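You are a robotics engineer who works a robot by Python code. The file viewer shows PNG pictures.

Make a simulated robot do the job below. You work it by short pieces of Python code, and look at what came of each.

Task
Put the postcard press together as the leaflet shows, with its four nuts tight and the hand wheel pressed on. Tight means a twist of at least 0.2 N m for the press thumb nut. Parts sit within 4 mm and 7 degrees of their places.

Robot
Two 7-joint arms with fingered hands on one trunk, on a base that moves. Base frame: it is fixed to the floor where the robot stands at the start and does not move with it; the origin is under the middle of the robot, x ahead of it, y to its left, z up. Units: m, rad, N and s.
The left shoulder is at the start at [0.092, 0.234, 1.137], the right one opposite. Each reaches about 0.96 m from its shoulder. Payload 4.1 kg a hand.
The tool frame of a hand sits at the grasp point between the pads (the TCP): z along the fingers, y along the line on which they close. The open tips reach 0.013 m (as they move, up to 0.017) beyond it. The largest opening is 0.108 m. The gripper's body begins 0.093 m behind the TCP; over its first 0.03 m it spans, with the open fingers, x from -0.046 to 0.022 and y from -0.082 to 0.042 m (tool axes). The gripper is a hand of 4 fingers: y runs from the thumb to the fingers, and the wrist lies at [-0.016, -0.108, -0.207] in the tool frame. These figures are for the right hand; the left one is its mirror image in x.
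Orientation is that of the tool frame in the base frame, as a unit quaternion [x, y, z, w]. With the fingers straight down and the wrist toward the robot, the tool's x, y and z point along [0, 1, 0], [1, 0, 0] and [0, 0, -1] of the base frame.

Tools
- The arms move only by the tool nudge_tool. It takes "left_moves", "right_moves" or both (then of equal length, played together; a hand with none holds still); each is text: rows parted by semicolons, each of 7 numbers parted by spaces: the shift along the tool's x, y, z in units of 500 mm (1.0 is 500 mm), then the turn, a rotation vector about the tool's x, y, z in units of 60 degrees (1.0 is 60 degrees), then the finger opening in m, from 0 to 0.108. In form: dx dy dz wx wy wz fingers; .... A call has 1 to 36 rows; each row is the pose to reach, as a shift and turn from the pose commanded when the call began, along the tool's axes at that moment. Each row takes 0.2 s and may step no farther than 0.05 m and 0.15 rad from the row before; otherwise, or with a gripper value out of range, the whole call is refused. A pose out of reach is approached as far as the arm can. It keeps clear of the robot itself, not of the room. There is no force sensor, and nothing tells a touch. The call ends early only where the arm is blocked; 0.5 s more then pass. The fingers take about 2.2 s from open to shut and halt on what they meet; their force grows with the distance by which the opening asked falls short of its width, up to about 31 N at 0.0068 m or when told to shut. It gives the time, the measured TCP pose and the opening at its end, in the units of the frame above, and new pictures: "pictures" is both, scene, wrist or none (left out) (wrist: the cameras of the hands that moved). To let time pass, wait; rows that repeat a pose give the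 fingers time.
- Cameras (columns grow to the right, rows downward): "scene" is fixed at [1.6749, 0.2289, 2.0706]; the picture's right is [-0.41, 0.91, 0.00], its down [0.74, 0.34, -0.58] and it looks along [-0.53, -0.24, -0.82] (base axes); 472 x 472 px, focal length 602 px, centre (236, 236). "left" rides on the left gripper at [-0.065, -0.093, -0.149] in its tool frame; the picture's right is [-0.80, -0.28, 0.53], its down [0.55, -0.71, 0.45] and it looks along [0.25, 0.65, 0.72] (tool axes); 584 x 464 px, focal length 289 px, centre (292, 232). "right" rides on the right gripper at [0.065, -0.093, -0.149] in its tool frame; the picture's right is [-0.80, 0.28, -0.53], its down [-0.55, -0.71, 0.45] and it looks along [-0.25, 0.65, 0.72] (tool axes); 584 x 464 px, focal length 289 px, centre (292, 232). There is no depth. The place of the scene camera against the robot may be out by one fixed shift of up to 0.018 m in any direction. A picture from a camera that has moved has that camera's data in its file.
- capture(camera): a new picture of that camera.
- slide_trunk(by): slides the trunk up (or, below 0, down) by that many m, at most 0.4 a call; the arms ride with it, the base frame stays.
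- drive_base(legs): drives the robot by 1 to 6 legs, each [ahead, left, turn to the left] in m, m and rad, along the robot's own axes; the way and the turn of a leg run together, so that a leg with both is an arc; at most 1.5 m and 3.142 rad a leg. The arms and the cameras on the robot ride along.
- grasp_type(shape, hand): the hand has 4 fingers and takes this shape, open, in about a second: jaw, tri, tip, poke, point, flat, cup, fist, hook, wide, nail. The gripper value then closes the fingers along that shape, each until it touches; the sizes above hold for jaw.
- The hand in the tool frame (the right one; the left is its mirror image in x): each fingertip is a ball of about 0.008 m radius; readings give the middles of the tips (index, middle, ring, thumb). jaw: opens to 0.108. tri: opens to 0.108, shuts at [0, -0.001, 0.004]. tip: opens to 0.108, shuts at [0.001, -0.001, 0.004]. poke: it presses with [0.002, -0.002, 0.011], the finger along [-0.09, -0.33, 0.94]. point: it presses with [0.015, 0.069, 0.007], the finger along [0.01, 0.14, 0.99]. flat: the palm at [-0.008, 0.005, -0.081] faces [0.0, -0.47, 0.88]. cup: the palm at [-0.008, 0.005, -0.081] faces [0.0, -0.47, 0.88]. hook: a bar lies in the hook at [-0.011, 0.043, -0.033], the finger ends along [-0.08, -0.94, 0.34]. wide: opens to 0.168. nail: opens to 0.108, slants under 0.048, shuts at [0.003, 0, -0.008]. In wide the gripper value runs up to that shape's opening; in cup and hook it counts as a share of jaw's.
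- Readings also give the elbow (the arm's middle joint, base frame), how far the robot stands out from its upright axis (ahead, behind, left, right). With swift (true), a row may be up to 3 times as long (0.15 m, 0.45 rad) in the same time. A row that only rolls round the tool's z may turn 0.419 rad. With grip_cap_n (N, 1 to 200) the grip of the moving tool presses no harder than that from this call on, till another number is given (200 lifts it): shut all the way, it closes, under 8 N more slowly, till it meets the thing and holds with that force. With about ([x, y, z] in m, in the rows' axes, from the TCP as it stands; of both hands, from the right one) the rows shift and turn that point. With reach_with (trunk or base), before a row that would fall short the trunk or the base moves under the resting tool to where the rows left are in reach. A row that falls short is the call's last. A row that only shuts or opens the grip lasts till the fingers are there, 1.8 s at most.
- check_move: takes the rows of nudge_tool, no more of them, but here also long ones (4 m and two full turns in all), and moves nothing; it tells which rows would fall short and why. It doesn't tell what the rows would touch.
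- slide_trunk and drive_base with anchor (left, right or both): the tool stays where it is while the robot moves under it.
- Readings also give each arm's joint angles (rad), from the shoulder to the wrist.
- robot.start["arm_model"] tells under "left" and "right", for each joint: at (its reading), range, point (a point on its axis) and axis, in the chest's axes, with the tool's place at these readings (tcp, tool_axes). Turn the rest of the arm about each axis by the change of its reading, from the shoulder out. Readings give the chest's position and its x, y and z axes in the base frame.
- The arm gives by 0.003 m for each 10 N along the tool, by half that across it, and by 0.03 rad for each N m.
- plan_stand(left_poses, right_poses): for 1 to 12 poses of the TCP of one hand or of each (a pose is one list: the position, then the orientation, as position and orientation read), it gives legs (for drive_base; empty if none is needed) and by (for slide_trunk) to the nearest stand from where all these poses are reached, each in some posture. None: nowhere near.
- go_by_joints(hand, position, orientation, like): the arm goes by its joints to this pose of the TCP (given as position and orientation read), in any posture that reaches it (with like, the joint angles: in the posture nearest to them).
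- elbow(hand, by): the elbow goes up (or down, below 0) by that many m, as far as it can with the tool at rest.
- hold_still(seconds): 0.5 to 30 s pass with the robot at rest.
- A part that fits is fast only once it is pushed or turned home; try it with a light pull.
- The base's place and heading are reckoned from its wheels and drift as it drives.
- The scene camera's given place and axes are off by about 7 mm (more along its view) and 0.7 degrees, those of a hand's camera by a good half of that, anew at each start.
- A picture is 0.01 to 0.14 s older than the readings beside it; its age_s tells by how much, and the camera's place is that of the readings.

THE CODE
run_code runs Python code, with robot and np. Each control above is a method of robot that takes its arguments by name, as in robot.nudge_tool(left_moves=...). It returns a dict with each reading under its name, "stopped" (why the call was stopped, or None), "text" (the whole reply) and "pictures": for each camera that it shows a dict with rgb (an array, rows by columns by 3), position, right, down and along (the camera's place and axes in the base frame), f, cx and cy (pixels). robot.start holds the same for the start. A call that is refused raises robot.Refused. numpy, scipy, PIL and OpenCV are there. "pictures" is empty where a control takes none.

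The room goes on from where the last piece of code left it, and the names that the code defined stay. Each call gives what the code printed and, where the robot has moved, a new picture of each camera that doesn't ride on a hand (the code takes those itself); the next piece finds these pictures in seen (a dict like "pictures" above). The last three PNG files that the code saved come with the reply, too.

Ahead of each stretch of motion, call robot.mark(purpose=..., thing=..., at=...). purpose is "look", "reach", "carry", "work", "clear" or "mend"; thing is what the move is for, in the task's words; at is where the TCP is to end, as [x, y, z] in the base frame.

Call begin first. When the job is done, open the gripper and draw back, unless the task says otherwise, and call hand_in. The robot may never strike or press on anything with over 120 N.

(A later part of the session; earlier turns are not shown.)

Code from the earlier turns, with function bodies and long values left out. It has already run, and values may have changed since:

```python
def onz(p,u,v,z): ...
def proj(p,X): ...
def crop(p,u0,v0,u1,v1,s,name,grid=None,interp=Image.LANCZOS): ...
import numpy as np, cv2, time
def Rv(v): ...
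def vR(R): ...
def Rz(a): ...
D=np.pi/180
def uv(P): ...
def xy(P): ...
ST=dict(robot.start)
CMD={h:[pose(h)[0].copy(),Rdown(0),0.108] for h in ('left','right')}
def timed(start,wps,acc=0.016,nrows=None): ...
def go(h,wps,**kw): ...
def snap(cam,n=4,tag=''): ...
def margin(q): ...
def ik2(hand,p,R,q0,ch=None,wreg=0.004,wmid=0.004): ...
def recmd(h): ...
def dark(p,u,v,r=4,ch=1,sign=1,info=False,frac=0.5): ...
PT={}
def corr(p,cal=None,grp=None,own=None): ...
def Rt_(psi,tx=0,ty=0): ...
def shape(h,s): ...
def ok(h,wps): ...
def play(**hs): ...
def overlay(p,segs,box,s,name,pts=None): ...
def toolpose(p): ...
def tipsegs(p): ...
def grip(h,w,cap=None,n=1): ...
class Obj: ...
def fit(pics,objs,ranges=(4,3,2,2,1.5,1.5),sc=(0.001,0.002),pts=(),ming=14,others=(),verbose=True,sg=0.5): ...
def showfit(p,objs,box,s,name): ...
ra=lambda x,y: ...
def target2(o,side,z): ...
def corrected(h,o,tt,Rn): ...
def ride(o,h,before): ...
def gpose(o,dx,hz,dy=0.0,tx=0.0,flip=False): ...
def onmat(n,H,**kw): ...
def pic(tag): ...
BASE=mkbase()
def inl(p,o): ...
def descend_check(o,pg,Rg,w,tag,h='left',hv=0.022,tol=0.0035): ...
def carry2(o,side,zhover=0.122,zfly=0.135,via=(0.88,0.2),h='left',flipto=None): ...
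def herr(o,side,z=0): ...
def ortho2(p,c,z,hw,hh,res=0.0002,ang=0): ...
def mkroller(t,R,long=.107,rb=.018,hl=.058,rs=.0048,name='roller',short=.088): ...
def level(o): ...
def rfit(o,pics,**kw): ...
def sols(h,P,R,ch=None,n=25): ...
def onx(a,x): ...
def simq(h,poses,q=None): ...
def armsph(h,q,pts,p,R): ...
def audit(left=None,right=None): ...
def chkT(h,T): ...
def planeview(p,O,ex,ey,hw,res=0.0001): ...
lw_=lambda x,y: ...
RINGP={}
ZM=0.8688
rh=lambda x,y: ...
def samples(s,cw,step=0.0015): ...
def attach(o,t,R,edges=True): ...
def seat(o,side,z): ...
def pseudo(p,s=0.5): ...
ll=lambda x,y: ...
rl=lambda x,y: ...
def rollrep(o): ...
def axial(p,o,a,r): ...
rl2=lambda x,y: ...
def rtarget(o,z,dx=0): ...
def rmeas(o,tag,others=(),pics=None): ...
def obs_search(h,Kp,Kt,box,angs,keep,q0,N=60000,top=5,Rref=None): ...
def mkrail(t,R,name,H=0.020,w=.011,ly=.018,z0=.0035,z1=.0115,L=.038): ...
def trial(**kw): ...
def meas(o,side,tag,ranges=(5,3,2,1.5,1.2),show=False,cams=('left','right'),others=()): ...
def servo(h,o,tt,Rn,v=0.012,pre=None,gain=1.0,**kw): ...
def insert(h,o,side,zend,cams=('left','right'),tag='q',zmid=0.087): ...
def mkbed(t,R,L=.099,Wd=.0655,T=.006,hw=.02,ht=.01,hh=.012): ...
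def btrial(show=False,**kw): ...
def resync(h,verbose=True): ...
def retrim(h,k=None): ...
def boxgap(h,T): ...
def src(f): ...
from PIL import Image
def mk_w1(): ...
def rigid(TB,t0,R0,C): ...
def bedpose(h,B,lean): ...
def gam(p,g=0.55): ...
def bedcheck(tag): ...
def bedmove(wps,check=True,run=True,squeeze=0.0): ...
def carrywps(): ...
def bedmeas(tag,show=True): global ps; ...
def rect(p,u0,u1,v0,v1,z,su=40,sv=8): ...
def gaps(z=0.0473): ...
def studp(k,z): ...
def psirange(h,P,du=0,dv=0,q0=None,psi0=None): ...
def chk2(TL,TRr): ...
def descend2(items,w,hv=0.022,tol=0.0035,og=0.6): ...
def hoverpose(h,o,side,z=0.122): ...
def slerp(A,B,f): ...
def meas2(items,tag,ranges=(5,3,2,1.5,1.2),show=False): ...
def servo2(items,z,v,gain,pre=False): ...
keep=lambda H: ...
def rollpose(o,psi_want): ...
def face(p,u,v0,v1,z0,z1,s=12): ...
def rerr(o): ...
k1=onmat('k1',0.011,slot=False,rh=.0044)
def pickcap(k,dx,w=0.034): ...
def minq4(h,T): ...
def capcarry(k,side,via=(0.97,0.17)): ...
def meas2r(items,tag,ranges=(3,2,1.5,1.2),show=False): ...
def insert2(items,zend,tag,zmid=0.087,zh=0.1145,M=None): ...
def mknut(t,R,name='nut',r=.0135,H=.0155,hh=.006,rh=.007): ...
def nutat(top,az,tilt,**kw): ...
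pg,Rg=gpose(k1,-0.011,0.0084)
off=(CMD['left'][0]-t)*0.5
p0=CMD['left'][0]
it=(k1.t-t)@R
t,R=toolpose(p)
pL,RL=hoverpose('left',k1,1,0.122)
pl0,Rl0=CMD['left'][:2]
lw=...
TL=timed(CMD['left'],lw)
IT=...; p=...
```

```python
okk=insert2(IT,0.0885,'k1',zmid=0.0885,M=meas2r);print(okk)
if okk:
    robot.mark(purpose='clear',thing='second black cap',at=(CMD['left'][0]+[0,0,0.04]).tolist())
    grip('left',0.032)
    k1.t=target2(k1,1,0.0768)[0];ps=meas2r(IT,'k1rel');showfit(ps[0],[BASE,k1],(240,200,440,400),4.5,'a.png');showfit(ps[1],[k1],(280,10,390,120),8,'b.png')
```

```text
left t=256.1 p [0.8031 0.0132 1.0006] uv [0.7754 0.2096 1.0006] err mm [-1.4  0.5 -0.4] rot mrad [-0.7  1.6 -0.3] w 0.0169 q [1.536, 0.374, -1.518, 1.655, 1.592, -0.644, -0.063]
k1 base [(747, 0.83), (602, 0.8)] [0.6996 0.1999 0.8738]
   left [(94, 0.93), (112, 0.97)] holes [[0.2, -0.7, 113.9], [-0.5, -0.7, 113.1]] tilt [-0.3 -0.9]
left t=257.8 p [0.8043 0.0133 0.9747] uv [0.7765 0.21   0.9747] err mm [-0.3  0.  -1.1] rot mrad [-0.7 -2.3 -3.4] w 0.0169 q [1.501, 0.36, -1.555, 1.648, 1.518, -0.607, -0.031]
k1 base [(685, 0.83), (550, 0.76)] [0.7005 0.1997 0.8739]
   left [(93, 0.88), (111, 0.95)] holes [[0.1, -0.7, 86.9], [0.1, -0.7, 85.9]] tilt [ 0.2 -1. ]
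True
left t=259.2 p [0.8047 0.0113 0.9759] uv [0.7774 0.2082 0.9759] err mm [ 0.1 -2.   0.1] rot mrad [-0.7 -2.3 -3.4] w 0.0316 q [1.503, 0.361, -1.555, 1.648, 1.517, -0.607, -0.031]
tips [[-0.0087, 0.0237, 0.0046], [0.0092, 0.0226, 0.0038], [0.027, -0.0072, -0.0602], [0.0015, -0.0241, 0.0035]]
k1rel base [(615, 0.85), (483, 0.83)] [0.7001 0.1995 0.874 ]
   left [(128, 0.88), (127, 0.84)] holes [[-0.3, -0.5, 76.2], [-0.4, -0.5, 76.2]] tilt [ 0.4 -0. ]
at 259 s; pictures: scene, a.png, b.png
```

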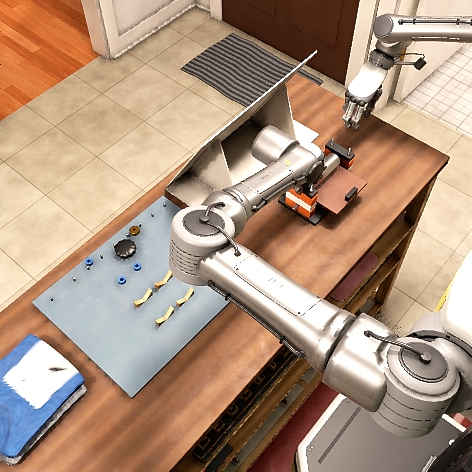

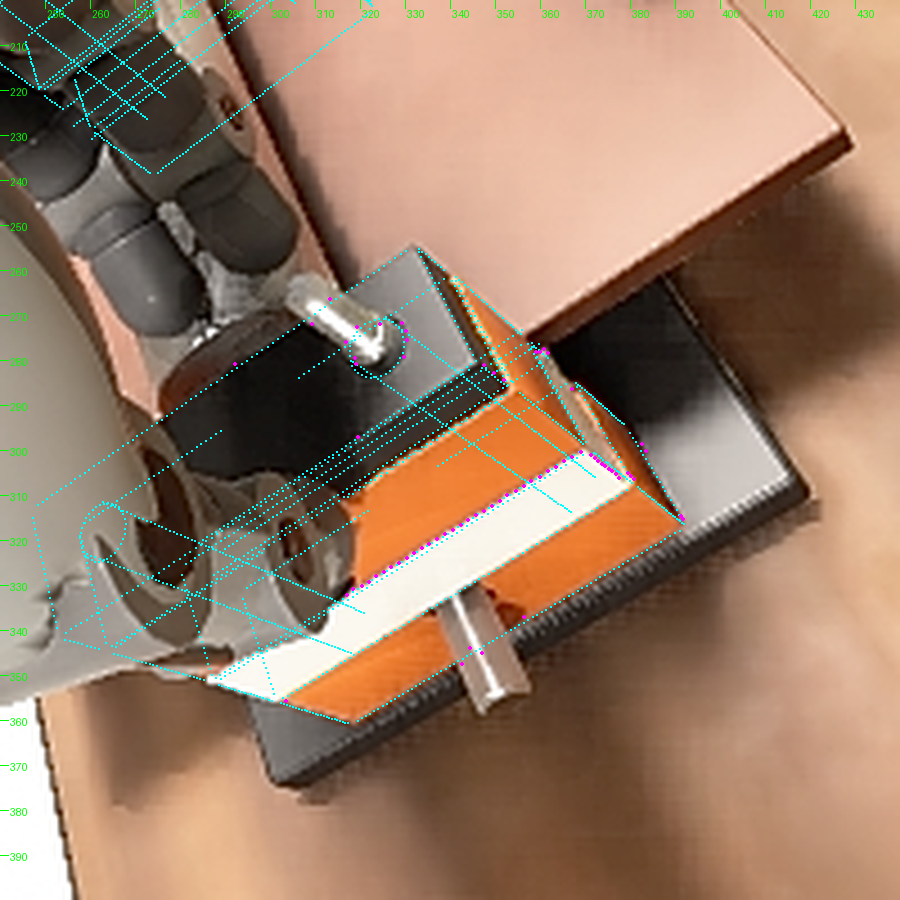

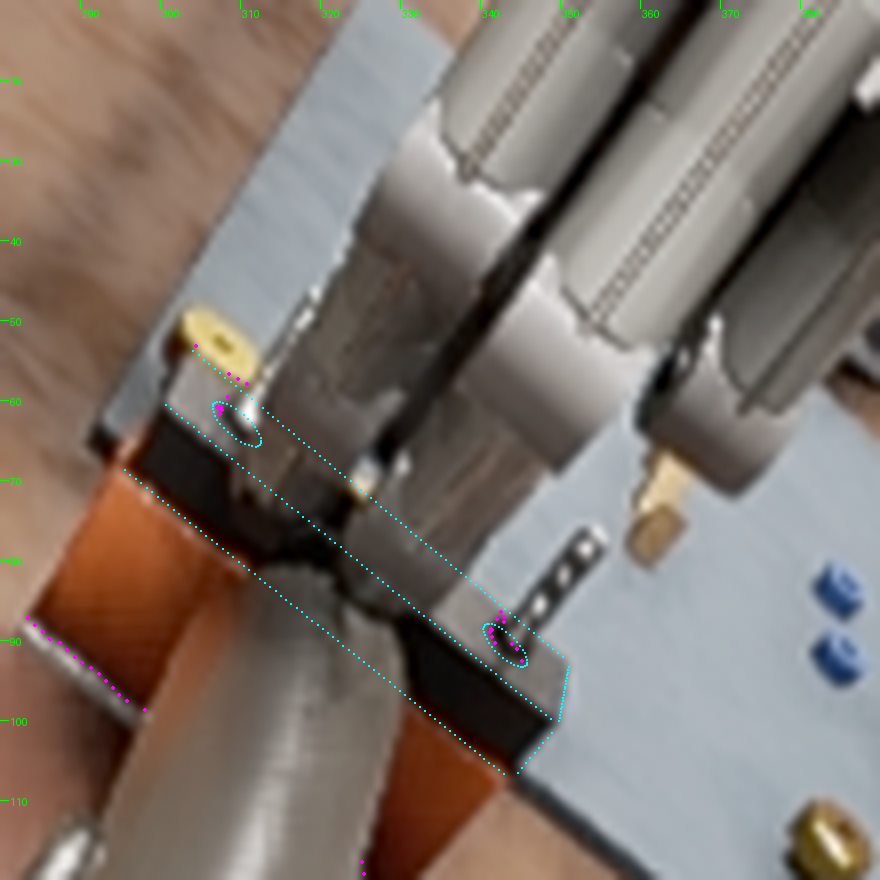

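```python
seat(k1,1,0.0763)
def mkring(t,name='ring',r=.009,H=.008,ri=.0042):
    o=Obj(name,t,np.eye(3),(.003,.003,.0007,1e-4,1e-4,1e-4),cyls=[((0,0,0),(0,0,H),r)],circs=[((0,0,H),(0,0,1),ri,'top'),((0,0,H),(0,0,1),r,'top'),((0,0,0),(0,0,-1),r,'rim')],occl=[((-r*.68,-r*.68,0),(r*.68,r*.68,H))])
    o.H=H;o.r=r;return o
print({k:uv(v) for k,v in RINGP.items()} if isinstance(RINGP,dict) else uv(np.array(RINGP)))
RP=[pic(t) for t in('lk1h','ln3','lk1')];b1p=xy([0.996,0.117,ZM])
best=[]
for r in(.0085,.009,.0095):
  for H in(.007,.008,.009):
    for ri in(.004,.0044):
        o=mkring(b1p,r=r,H=H,ri=ri);fit(RP[:2],[o],ranges=(4,2.5,1.5),sc=(.0006,1e-5),verbose=False);rr=np.concatenate([m[3] for q in RP[:2] for m in q['M']])
        best.append((round(float(np.mean(np.minimum(rr**2,1))),3),r,H,ri,uv(o.t).tolist(),o))
best.sort(key=lambda x:x[0]);[print(b_[:5]) for b_ in best[:5]];o=best[0][5]
fit(RP[:2],[o],ranges=(2,1.5),sc=(.0006,1e-5),verbose=False);ims=[]
for q in RP[:2]:
    c_=proj(corr(q),o.W([0,0,.004])).astype(int);ims.append(np.array(showfit(q,[o],(c_[0]-25,c_[1]-25,c_[0]+25,c_[1]+25),12,'a.png')))
Image.fromarray(np.hstack(ims)).save('a.png')
q0=np.array(ST['left_joint angles'])
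for nm,P,psis in(('b1',[0.996,0.117,0.872],(-170,-150)),('b2',[1.166,0.012,0.872],(-165,-150)),('b3',[1.215,0.012,0.872],(-150,-130)),('b4',[1.231,-0.084,0.872],(-100,-90)),('D',uv(studp('D',0.095)),(-180,-165,-150,-135)),('C',uv(studp('C',0.095)),(-180,-165,-150,-135))):
    for psi in psis:
        q,e,pts=ik2('left',xy(P),Rt_(psi),q0,wreg=0.003);print(nm,psi,q.round(2),round(e,4),round(margin(q),2))
```

```text
{'b1': array([0.9962, 0.1171, 0.8771]), 'b2': array([1.1658, 0.0123, 0.8766]), 'b3': array([1.2149, 0.0121, 0.8761]), 'b4': array([ 1.2309, -0.0842,  0.8767])}
(0.055, 0.009, 0.008, 0.0044, [0.9959022789174372, 0.11682641411757035, 0.8673037581827949])
(0.064, 0.009, 0.008, 0.004, [0.996218747357348, 0.11680985139394486, 0.8677114000035514])
(0.07, 0.0085, 0.008, 0.004, [0.9994431402852741, 0.11662004736888618, 0.8716400770179317])
(0.091, 0.009, 0.007, 0.004, [0.9967402404285822, 0.11678179577399218, 0.8689481316442791])
(0.096, 0.0085, 0.007, 0.004, [0.9998947926174468, 0.11660192854001546, 0.8727972651735794])
b1 -170 [ 1.19  0.65 -1.45  1.55  1.59 -0.66 -0.39] 0.0001 0.96
b1 -150 [ 1.1   0.68 -1.45  1.67  1.05 -0.65  0.31] 0.0001 0.84
b2 -165 [ 1.07  0.65 -1.07  1.02  1.8  -1.01 -0.98] 0.0002 0.98
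b2 -150 [ 1.1   0.75 -1.26  1.22  1.72 -0.74 -0.55] 0.0001 1.15
b3 -150 [ 1.05  0.79 -1.18  1.18  1.76 -0.81 -0.68] 0.0001 1.1
b3 -130 [ 1.12  0.88 -1.47  1.39  1.41 -0.51  0.08] 0.0 1.09
b4 -100 [ 1.15  0.64 -1.44  0.97  1.13 -0.6   0.63] 0.0001 0.93
b4 -90 [ 1.13  0.63 -1.41  0.99  0.94 -0.7   0.9 ] 0.0001 0.95
D -180 [ 1.55 -0.2  -1.36  0.77  1.77 -0.82 -0.44] 0.0013 0.21
D -165 [ 1.57 -0.12 -1.52  0.99  1.52 -0.68  0.14] 0.0005 0.28
D -150 [ 1.57 -0.1  -1.58  1.09  1.21 -0.71  0.67] 0.0003 0.3
D -135 [ 1.57 -0.12 -1.6   1.12  1.02 -0.83  1.06] 0.0003 0.28
C -180 [ 1.56 -0.09 -1.47  1.12  1.62 -0.72 -0.11] 0.0003 0.32
C -165 [ 1.56 -0.05 -1.55  1.25  1.29 -0.68  0.44] 0.0002 0.35
C -150 [ 1.53 -0.06 -1.56  1.3   1.02 -0.79  0.87] 0.0002 0.34
C -135 [ 1.54 -0.09 -1.59  1.31  0.89 -0.94  1.21] 0.0002 0.31
at 259 s; pictures: a.png
```

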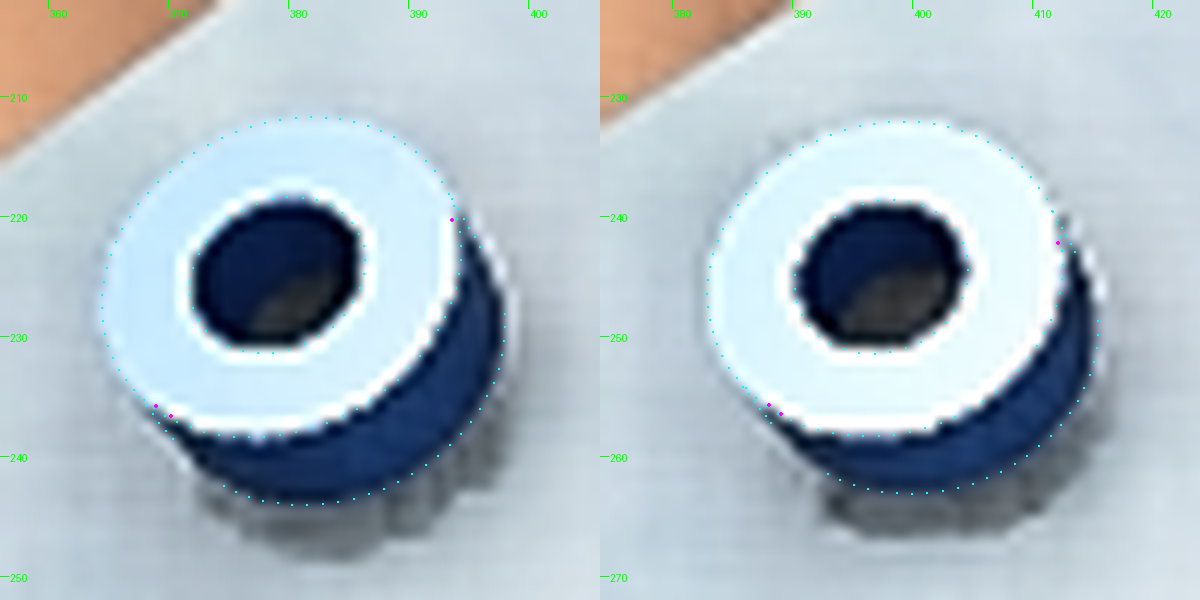

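```python
def mkring(t,name='ring',r=.009,H=.008,ri=.0043):
    o=Obj(name,t,np.eye(3),(.003,.003,.0007,1e-4,1e-4,1e-4),cyls=[((0,0,0),(0,0,H),r)],circs=[((0,0,H),(0,0,1),ri,'top'),((0,0,H),(0,0,1),r,'top'),((0,0,0),(0,0,-1),r,'rim')],occl=[((-r*.68,-r*.68,0),(r*.68,r*.68,H))])
    o.H=H;o.r=r;return o
RG={k:mkring(np.array([*v[:2],0.868]),k) for k,v in RINGP.items()}
b1=RG['b1'];Rg=Rt_(-150);pl0=CMD['left'][0];ppre=b1.t+[0,0,0.05]
lw=[dict(p=pl0+[0,0,0.036],v=0.02,r=0.015),dict(p=xy([0.88,0.18,1.005]),R=slerp(CMD['left'][1],Rg,0.5),r=0.05,w=0.06),dict(p=ppre+[0,0,0.025],R=Rg,r=0.02,w=0.08),dict(p=ppre)]
TL=timed(CMD['left'],lw);audit(TL,None);print(minq4('left',TL),boxgap('left',TL))
if chk2(TL,[tuple(CMD['right'])]):
    robot.mark(purpose='reach',thing='first blue ring',at=(b1.t+[0,0,0.004]).tolist())
    play(left=TL);shape('left','nail');resync('left')
    p=gam(snap('left',4,'lb1'),0.8);fit([p],[b1],sc=(1e-5,1e-5));showfit(p,[b1],(220,190,420,400),4.5,'a.png')
```

```text
left ik err 0.0001 margin 0.67 end q [ 1.23  0.74 -1.52  1.75  1.1  -0.63  0.38] leaflet gap 0.060
right ik err 0.0000 margin 0.53 end q [ 0.79  1.31 -0.87  1.38  2.13 -1.29 -1.4 ] leaflet gap 0.099
arm gap 0.160
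1.6429227199338199 0.05413056434268259
10 rows every row is in reach

left t=262.3 p [ 0.9934 -0.1327  0.9193] uv [0.9956 0.1148 0.9193] err mm [-1.1 -2.   1.3] rot mrad [-4.  -2.   2.2] w 0.0823 q [1.297, 0.749, -1.62, 1.768, 1.075, -0.562, 0.468]
left nail 0.1038 [[0.0002, 0.0582, 0.004], [0.009, -0.0042, -0.0486], [0.0272, -0.0078, -0.06], [0.0064, -0.061, 0.0028]]
left cam-derived minus cmd mm [-0.1 -0.3  1.7] mrad [-2.8 -0.6  1.9]
   lb1 b1 98 med|r| 0.14 in 0.96;
   b1 t [0.997  0.1161 0.8674] moved [ 0.8 -0.9 -0.6 -0.   0.  -0. ] sd [0.2 0.3 0.6 0.1 0.1 0.1]
   own lb1 [-0.  0.  0. -0.  0. -0.]
at 263 s; pictures: scene, a.png
```

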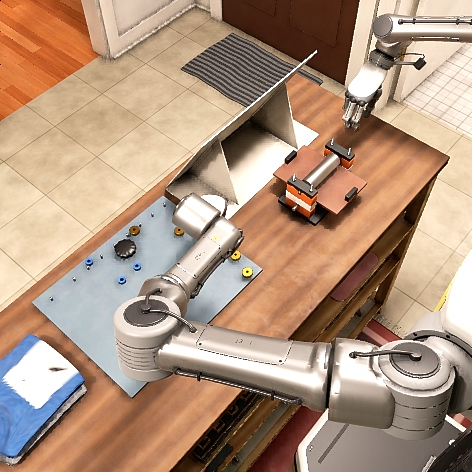

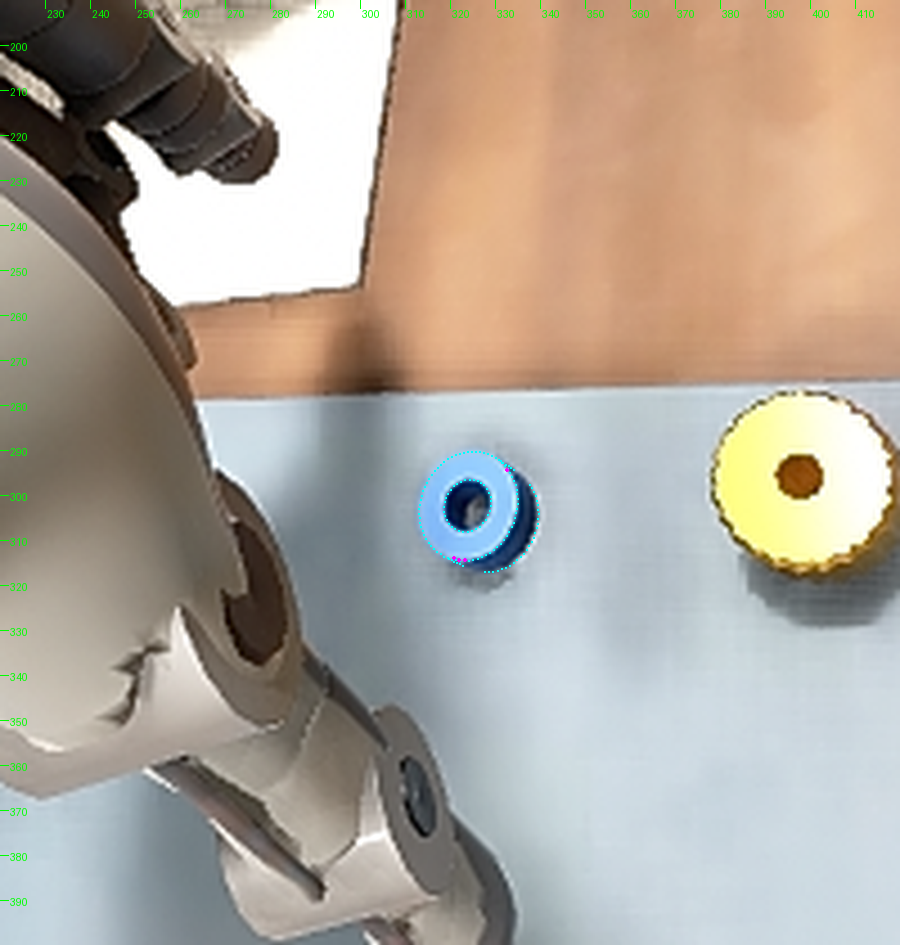

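```python
retrim('left');t,R=recmd('left');off=(CMD['left'][0]-t)*0.7
go('left',[dict(p=b1.t+off+Rg@[0.001,0,0]+[0,0,0.024],w=0.028,v=0.008)]);resync('left');print(ST['left_fingertips'],ST['left_width'])
p=gam(snap('left',4,'lb1b'),0.8);fit([p],[b1],sc=(1e-5,1e-5));t,R=toolpose(p);print(((b1.t-t)@R*1000).round(1))
overlay(p,tipsegs(p),(220,190,400,370),5,'a.png')
pr=snap('right',4,'rx4');crop(pr,310,50,400,140,10,'b.png',grid=10)
```

```text
left t=265.1 p [ 0.9953 -0.1348  0.8904] uv [0.998  0.1132 0.8904] err mm [-0.1 -2.3 -0.1] rot mrad [-2.1 -3.   0.4] w 0.0319 q [1.25, 0.719, -1.628, 1.716, 1.045, -0.534, 0.452]
left cam-derived minus cmd mm [-0.5 -0.1 -1.1] mrad [-3.  -0.3  1.2]
[[-0.0009, 0.0227, -0.0069], [0.0092, -0.0049, -0.0504], [0.0272, -0.0078, -0.06], [0.0002, -0.0239, -0.0089]] 0.0319
   lb1b b1 83 med|r| 0.11 in 1.00;
   b1 t [0.996  0.1167 0.8669] moved [-1.   0.6 -0.5 -0.   0.  -0. ] sd [0.2 0.3 0.5 0.1 0.1 0.1]
   own lb1b [ 0. -0.  0. -0.  0.  0.]
[-1.8  0.2 22.5]
at 265 s; pictures: scene, a.png, b.png
```

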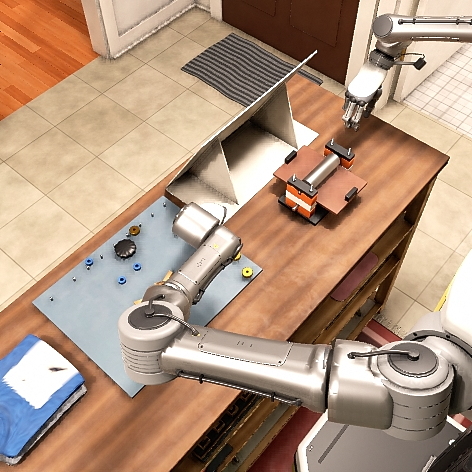

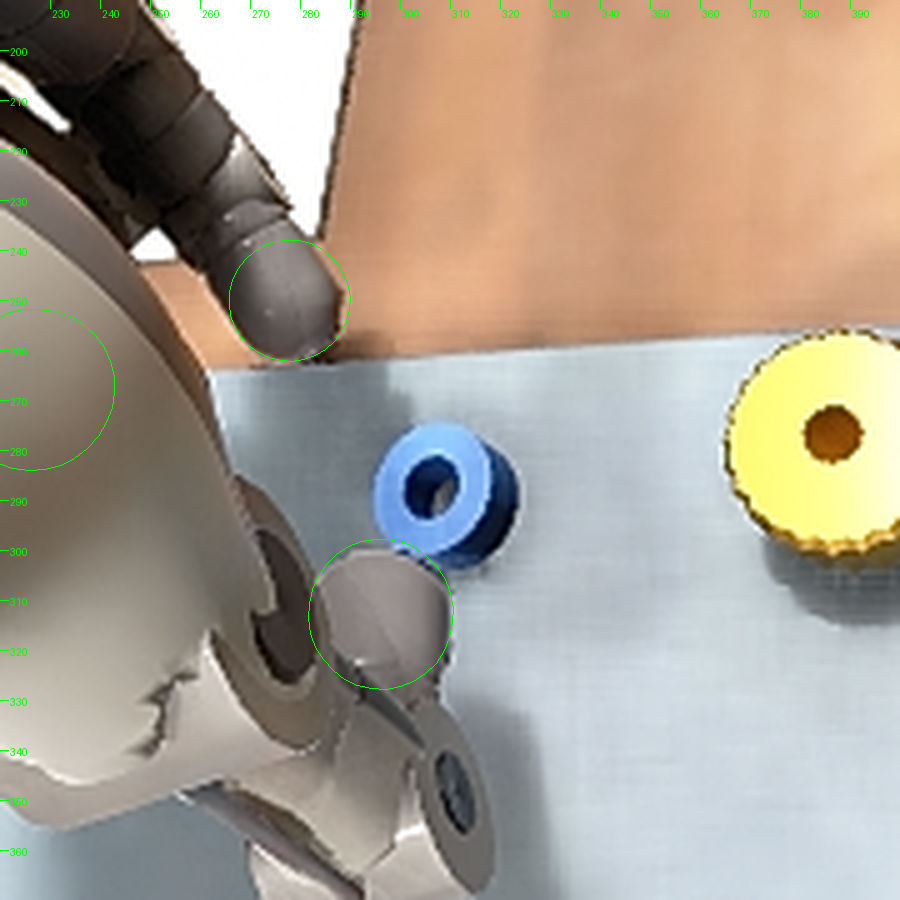

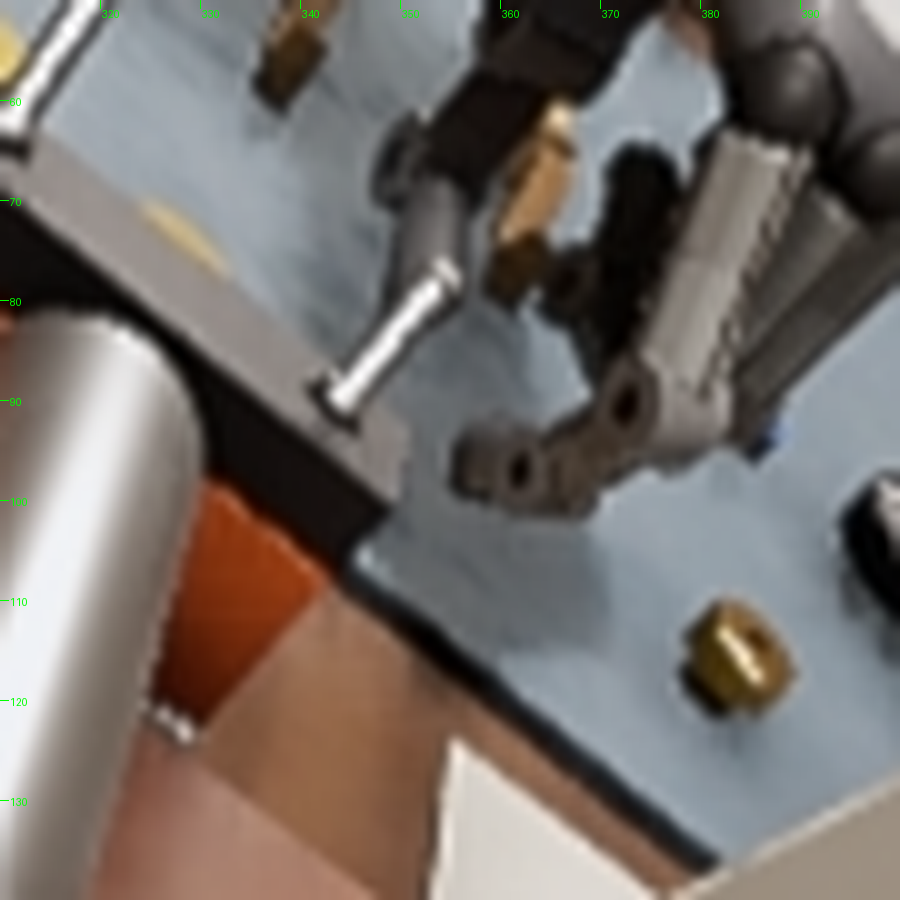

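```python
go('left',[dict(p=CMD['left'][0]+[0,0,-0.0208],v=0.006)]);resync('left')
p=gam(snap('left',3,'lb1c'),0.8);fit([p],[b1],sc=(1e-5,1e-5),verbose=False);t,R=toolpose(p);it=(b1.t-t)@R;print(inl(p,b1),(it*1000).round(1),ST['left_fingertips'])
if abs(it[0]+0.0015)<0.002 and abs(it[1])<0.004 and it[2]<0.003:
    grip('left',0.0,5,n=2)
    p=gam(snap('left',3,'lb1d'),0.8);fit([p],[b1],sc=(1e-5,1e-5),verbose=False);t,R=toolpose(p);print(inl(p,b1),((b1.t-t)@R*1000).round(1))
showfit(p,[b1],(240,210,340,330),8,'a.png')
```

```text
left t=266.3 p [ 0.9958 -0.1332  0.8684] uv [0.9981 0.1149 0.8684] err mm [ 0.4 -0.7 -1.3] rot mrad [-3.7 -1.8  2. ] w 0.029 q [1.216, 0.7, -1.634, 1.681, 1.019, -0.515, 0.445]
left cam-derived minus cmd mm [ 1.1  0.9 -1.6] mrad [-2.8 -1.2  2.3]
(99, np.float64(0.9393939393939394)) [-2.1  1.3  1.7] [[-0.0009, 0.0219, -0.0086], [0.0092, -0.0049, -0.0504], [0.0272, -0.0078, -0.06], [0.0004, -0.0232, -0.009]]
left t=268.0 p [ 0.9959 -0.1328  0.8687] uv [0.9981 0.1153 0.8687] err mm [ 0.5 -0.3 -1. ] rot mrad [-3.7 -1.8  2. ] w 0.0124 q [1.215, 0.7, -1.634, 1.682, 1.018, -0.515, 0.447]
tips [[-0.0016, 0.0144, -0.008], [0.0087, -0.0042, -0.059], [0.0274, -0.0075, -0.0673], [-0.0012, -0.0126, -0.0096]]
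(42, np.float64(0.9761904761904762)) [-1.8  1.1  2.4]
at 268 s; pictures: scene, a.png
```

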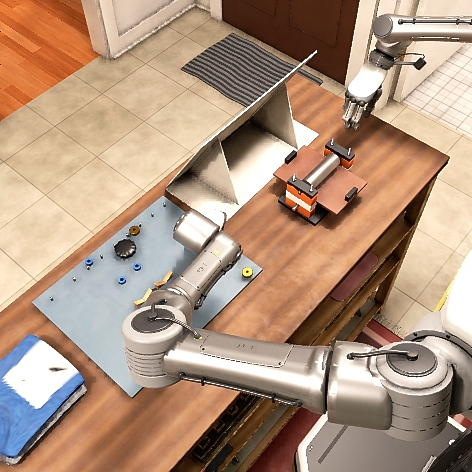

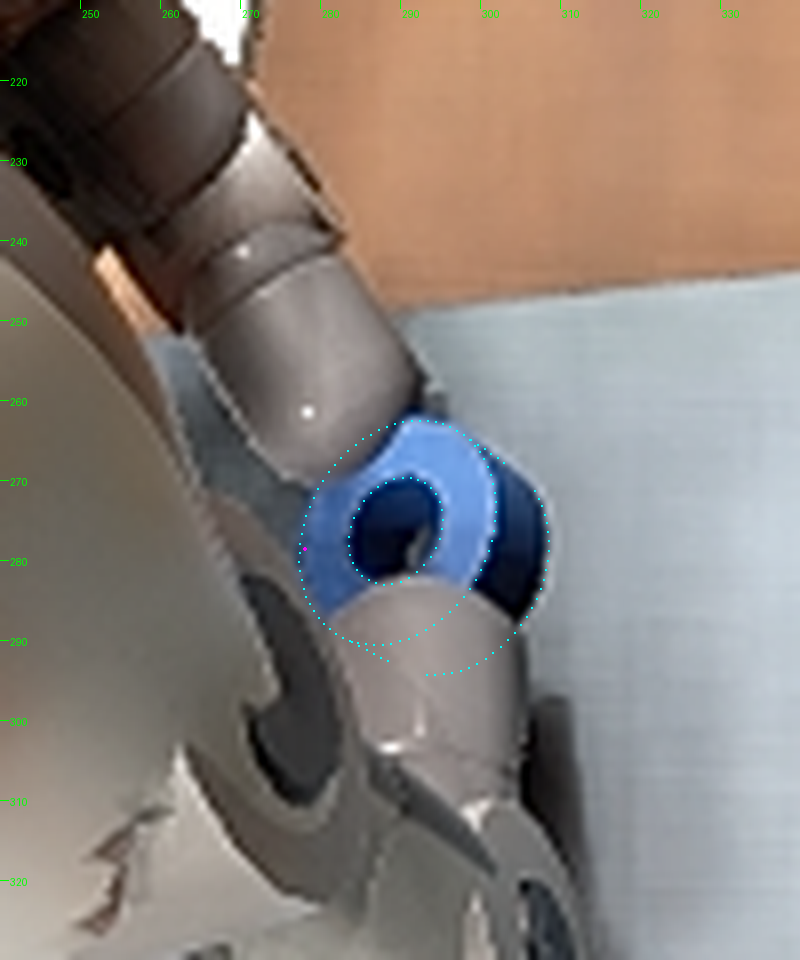

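```python
robot.mark(purpose='carry',thing='first blue ring',at=studp('D',0.09).tolist())
b=recmd('left');go('left',[dict(p=CMD['left'][0]+[0,0,0.02],v=0.008)]);ride(b1,'left',b);resync('left');print(ST['left_fingertips'])
p=gam(snap('left',5,'lb1e'),0.8);b1.sig=np.array([.002,.002,.001,.1,.1,1e-4]);fit([p],[b1],sc=(1e-5,1e-5));t,R=toolpose(p);print(inl(p,b1),((b1.t-t)@R*1000).round(1),(R.T@b1.R[:,2]/D).round(1))
showfit(p,[b1],(240,210,340,330),8,'a.png')
```

```text
left t=269.1 p [ 0.9953 -0.1347  0.8891] uv [0.998  0.1133 0.8891] err mm [-0.1 -2.2 -0.6] rot mrad [-2.1 -3.   2. ] w 0.0134 q [1.244, 0.719, -1.623, 1.712, 1.047, -0.538, 0.445]
left cam-derived minus cmd mm [ 1.3 -1.1  0.3] mrad [-3.2 -1.4  1.7]
[[-0.0024, 0.0143, -0.008], [0.0087, -0.0032, -0.0615], [0.0269, -0.0053, -0.0692], [-0.0012, -0.0126, -0.0096]]
   lb1e b1 42 med|r| 0.09 in 1.00;
   b1 t [0.9967 0.1155 0.8875] moved [ -0.2   0.1  -0.1 -22.5  32.5  -0. ] sd [ 0.4  0.6  0.8 18.2 35.9  0.1]
   own lb1e [ 0. -0.  0. -0. -0.  0.]
(42, np.float64(1.0)) [-2.   1.3  2.4] [  0.   -2.2 -57.3]
at 269 s; pictures: scene, a.png
```

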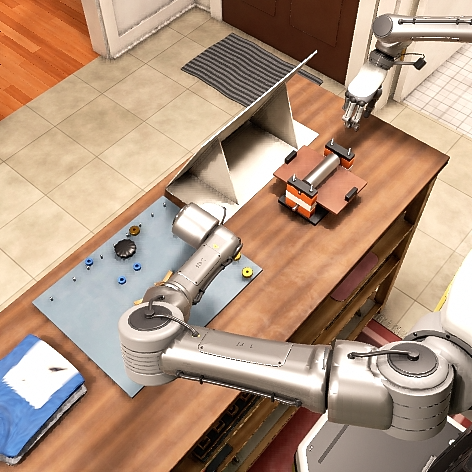

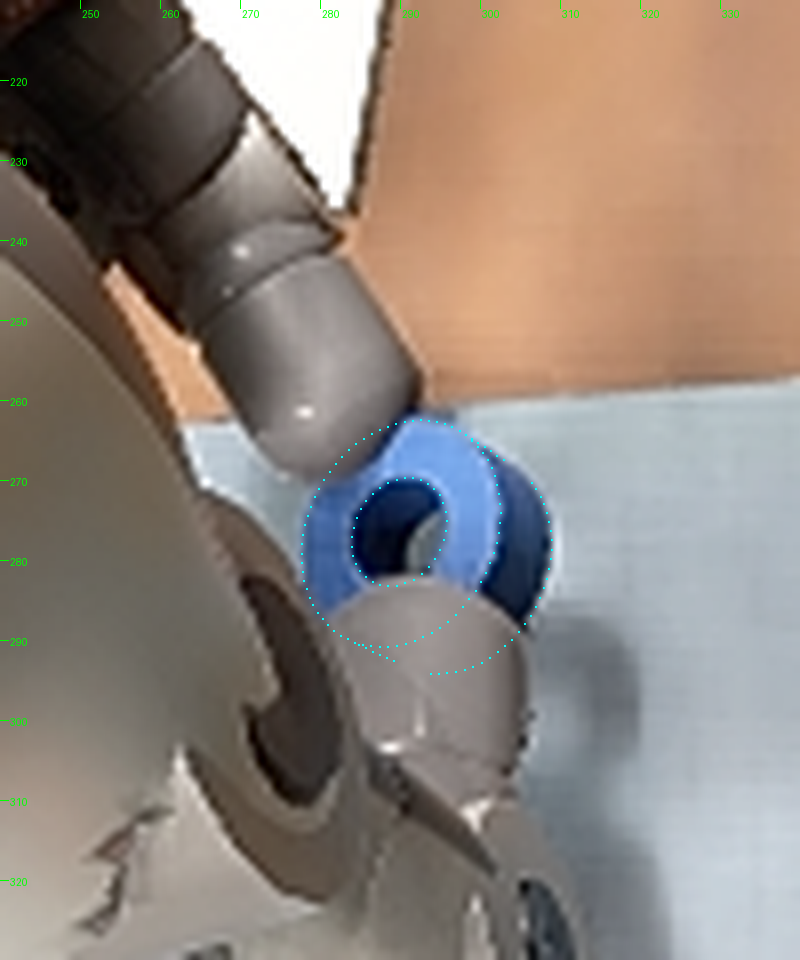

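```python
def serr(o,k):
    q=(o.t-studp(k,0))@BASE.R;return q,np.hypot(*(BASE.R.T@o.R)[:2,2])/D
def meas1(o,k,tag,own='left',show=False,ranges=(3.5,2.5,1.5,1.2),tsig=0.04):
    global ps
    tl={h:recmd(h) for h in CMD};ps=[gam(snap(c,5,c[0].upper()+tag),0.8) for c in('left','right')]
    for p in ps: p['tools']=tl
    o.sig=np.array([.002]*3+[tsig,tsig,1e-4])
    fit(ps,[BASE,o],ranges=ranges,verbose=False,sc=(.0012,.002));q,tl_=serr(o,k)
    print(tag,[(inl(p,x)[0],float(round(inl(p,x)[1],2))) for p in ps for x in(BASE,o)],'rel stud',(q*1000).round(1),'tilt',((BASE.R.T@o.R)[:2,2]/D).round(1),uv(BASE.t))
    po=ps[own=='right'];o.good=inl(po,o)[1]>0.7 and inl(po,o)[0]>20 and inl(po,BASE)[1]>0.6
    if show or not o.good: zoom2(o,k)
    return ps
def zoom2(o,k,hw=40,name='a.png'):
    ims=[]
    st=Obj('st',studp(k,0),BASE.R,[1]*6,cyls=[((0,0,.091),(0,0,.1115),.003)],circs=[((0,0,.110),(0,0,1),.003,'top')])
    for p in ps:
        c_=proj(corr(p),o.t).astype(int);ims.append(np.array(showfit(p,[o,st],(c_[0]-hw,c_[1]-hw,c_[0]+hw,c_[1]+hw),720/2/hw,name)))
    Image.fromarray(np.hstack(ims)).save(name)
def upright(o): 
    a=np.cross(o.R[:,2],[0,0,1]);return Rv(a)@o.R
def roundpose(h,o,k,z,psi):
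    dR=Rt_(psi)@CMD[h][1].T;dR=Rz(vR(dR)[2]) ;Rn=dR@upright(o)
    if np.hypot(*o.R[:2,2])<3*D: Rn=dR@o.R
    return corrected(h,o,studp(k,z),Rn)
def servo1(h,o,k,z,v=0.008,gain=0.8,pre=False,lev=False):
    tt=studp(k,z);z0=o.t[2]
    servo(h,o,tt,upright(o) if lev else o.R,v=v,gain=gain,pre=np.array([0,0,z0-tt[2]-0.001]) if pre else None)
def ringcarry(o,k,psi,via,h='left'):
    pL,RL=roundpose(h,o,k,0.1185,psi);pl0,Rl0=CMD[h][:2];zf=pL[2]+0.012
    lw=[dict(p=np.array([pl0[0],pl0[1],max(pl0[2]+0.01,0.915)]),v=0.012,r=0.02),dict(p=xy([via[0],via[1],zf]),R=slerp(Rl0,RL,0.8),r=0.06,v=0.04),dict(p=np.array([pL[0],pL[1],zf]),R=RL,r=0.01,v=0.04),dict(p=pL,v=0.01)]
    T=timed(CMD[h],lw);print('min q4 %.2f box %.3f'%(minq4(h,T),boxgap(h,T)));assert ok(h,lw)
    b=recmd(h);play(**{h:T});ride(o,h,b);resync(h)
ringcarry(b1,'D',-150,(0.88,0.18));print(ST['left_fingertips']);meas1(b1,'D','b1h',show=True)
```

```text
min q4 1.12 box 0.064
15 rows; every row is in reach
left fingertips at the last pose, as now bent (base frame): [[0.632, 0.013, 1.002], [0.652, 0.007, 1.056], [0.658, -0.01, 1.063], [0.659, 0.019, 1.003]]
left t=273.2 p [0.6457 0.0151 0.9936] uv [0.6223 0.1729 0.9936] err mm [-1.  -0.5 -1.1] rot mrad [-0.9 -1.4 -0.6] w 0.0097 q [1.606, -0.068, -1.546, 1.154, 1.213, -0.745, 0.688]
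left cam-derived minus cmd mm [-0.8 -0.2 -0.6] mrad [-0.2  0.4  0.8]
[[-0.0033, 0.0129, -0.0082], [0.0087, -0.0032, -0.0615], [0.0269, -0.0053, -0.0692], [-0.0008, -0.0138, -0.0093]]
b1h [(461, 0.83), (37, 0.62), (615, 0.84), (23, 0.39)] rel stud [ -2.7  -0.3 116.6] tilt [-1.4  2.9] [0.6994 0.1994 0.8743]
at 273 s; pictures: scene, a.png
```

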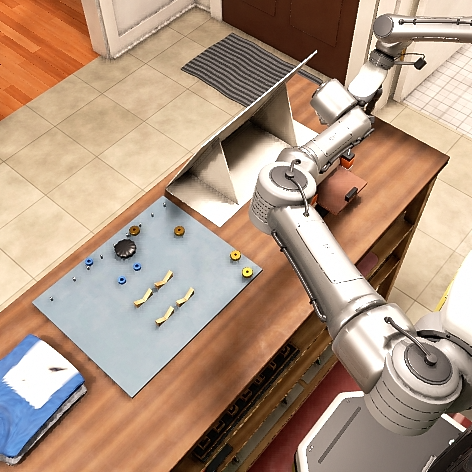

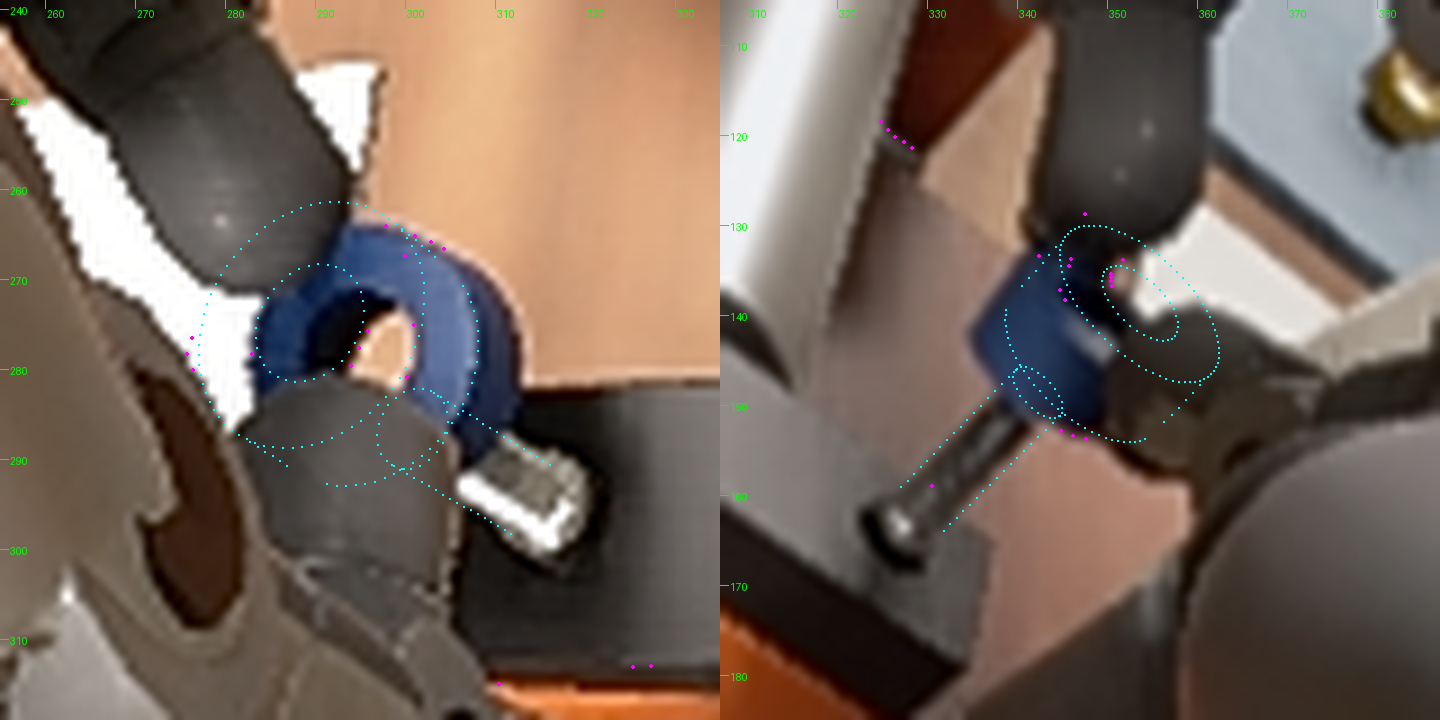

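```python
b1.sig=np.array([.004]*3+[.02,.02,1e-4]);b1.R=upright(b1)
fit(ps,[b1],ranges=(0,),pts=[(ps[0],b1,np.array([0,0,.008]),np.array([295.2,278.3]),.3),(ps[1],b1,np.array([0,0,.004]),np.array([346.5,141.5]),.7)],sc=(1e-5,1e-5),verbose=False) if False else None
cl,cr=corr(ps[0]),corr(ps[1])
from scipy.optimize import least_squares as LS
f=lambda x:np.concatenate([(proj(cl,x+[0,0,.008])-[295.2,278.3])/.3,(proj(cr,x+[0,0,.004])-[346.5,141.3])/.7])
r=LS(f,b1.t);b1.t=r.x;print(r.fun)
meas1(b1,'D','b1h',show=True,ranges=(2,1.5,1.2),tsig=0.12);t,R=toolpose(ps[0]);print(((b1.t-t)@R*1000).round(1),ST['left_fingertips'])
```

```text
[-0.392  -0.0496 -1.2068 -0.1473]
b1h [(500, 0.8), (50, 0.92), (616, 0.84), (49, 0.84)] rel stud [ -3.1   1.  113.5] tilt [6.9 7.1] [0.6996 0.1995 0.8744]
[-2.6  2.4  6.9] [[-0.0033, 0.0129, -0.0082], [0.0087, -0.0032, -0.0615], [0.0269, -0.0053, -0.0692], [-0.0008, -0.0138, -0.0093]]
at 273 s; pictures: a.png
```

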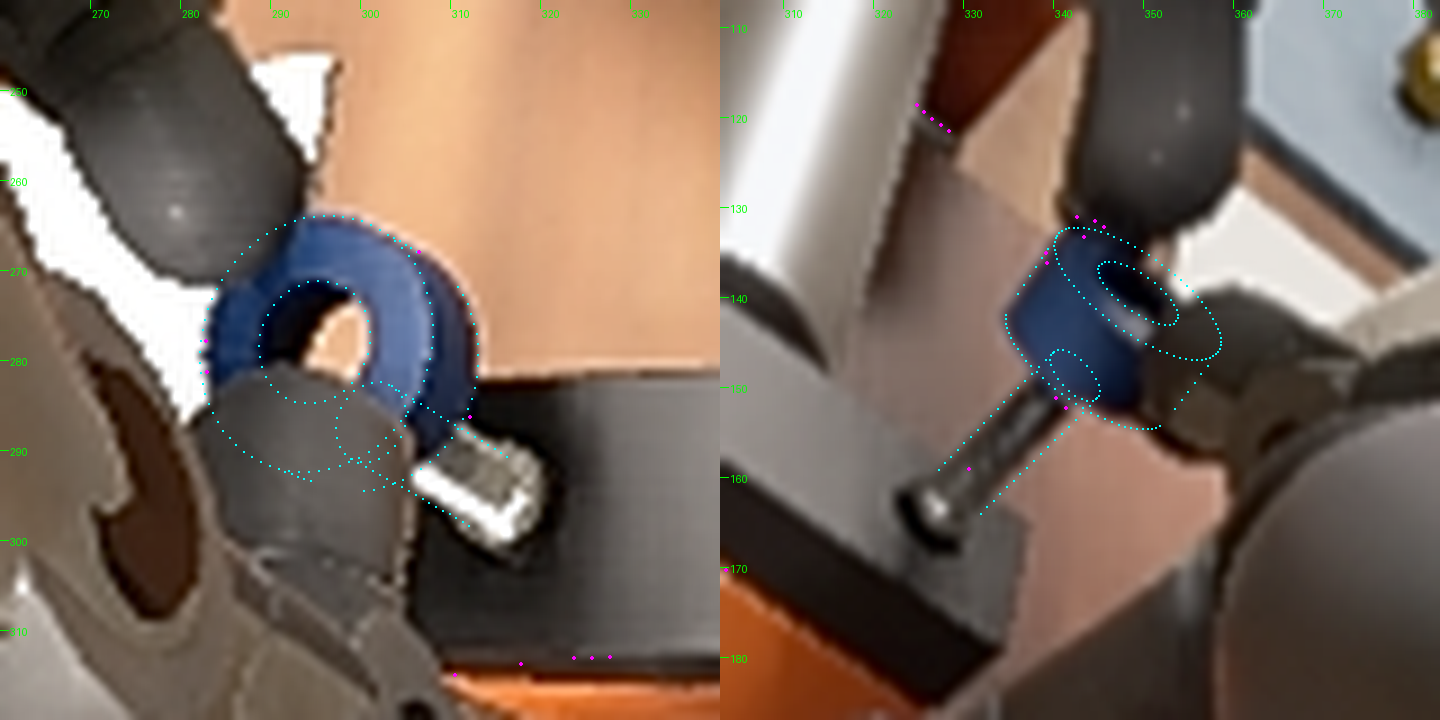

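```python
servo1('left',b1,'D',0.1138,v=0.008,gain=0.9);print(ST['left_fingertips'])
meas1(b1,'D','b1i',show=True,tsig=0.08);q,tl=serr(b1,'D')
if b1.good and np.hypot(*q[:2])<0.0012:
    servo1('left',b1,'D',0.0895,v=0.006,gain=0.5,pre=True);meas1(b1,'D','b1j',show=False,tsig=0.12,ranges=(6,4,2.5,1.5,1.2));zoom2(b1,'D',name='b.png')
```

```text
left t=273.9 p [0.6491 0.0126 0.9934] uv [0.6262 0.1713 0.9934] err mm [-0.1 -1.4 -1.5] rot mrad [-0.9 -1.4 -0.6] w 0.0097 q [1.616, -0.059, -1.576, 1.164, 1.223, -0.721, 0.703]
[[-0.0033, 0.0129, -0.0082], [0.0087, -0.0032, -0.0615], [0.0269, -0.0053, -0.0692], [-0.0008, -0.0138, -0.0093]]
b1i [(459, 0.84), (50, 0.96), (615, 0.83), (52, 0.94)] rel stud [  0.3  -0.2 113.3] tilt [10.   7.2] [0.699  0.1989 0.8744]
left t=275.3 p [0.6489 0.0134 0.9698] uv [0.6258 0.172  0.9698] err mm [-0.2 -0.8 -1.4] rot mrad [-1.3  1.4 -0.6] w 0.0094 q [1.58, -0.082, -1.595, 1.134, 1.196, -0.7, 0.703]
b1j [(403, 0.82), (37, 0.78), (529, 0.82), (43, 0.81)] rel stud [ 0.5  0.  89.4] tilt [-5.8 10.1] [0.6988 0.1984 0.8746]
at 275 s; pictures: scene, a.png, b.png
```

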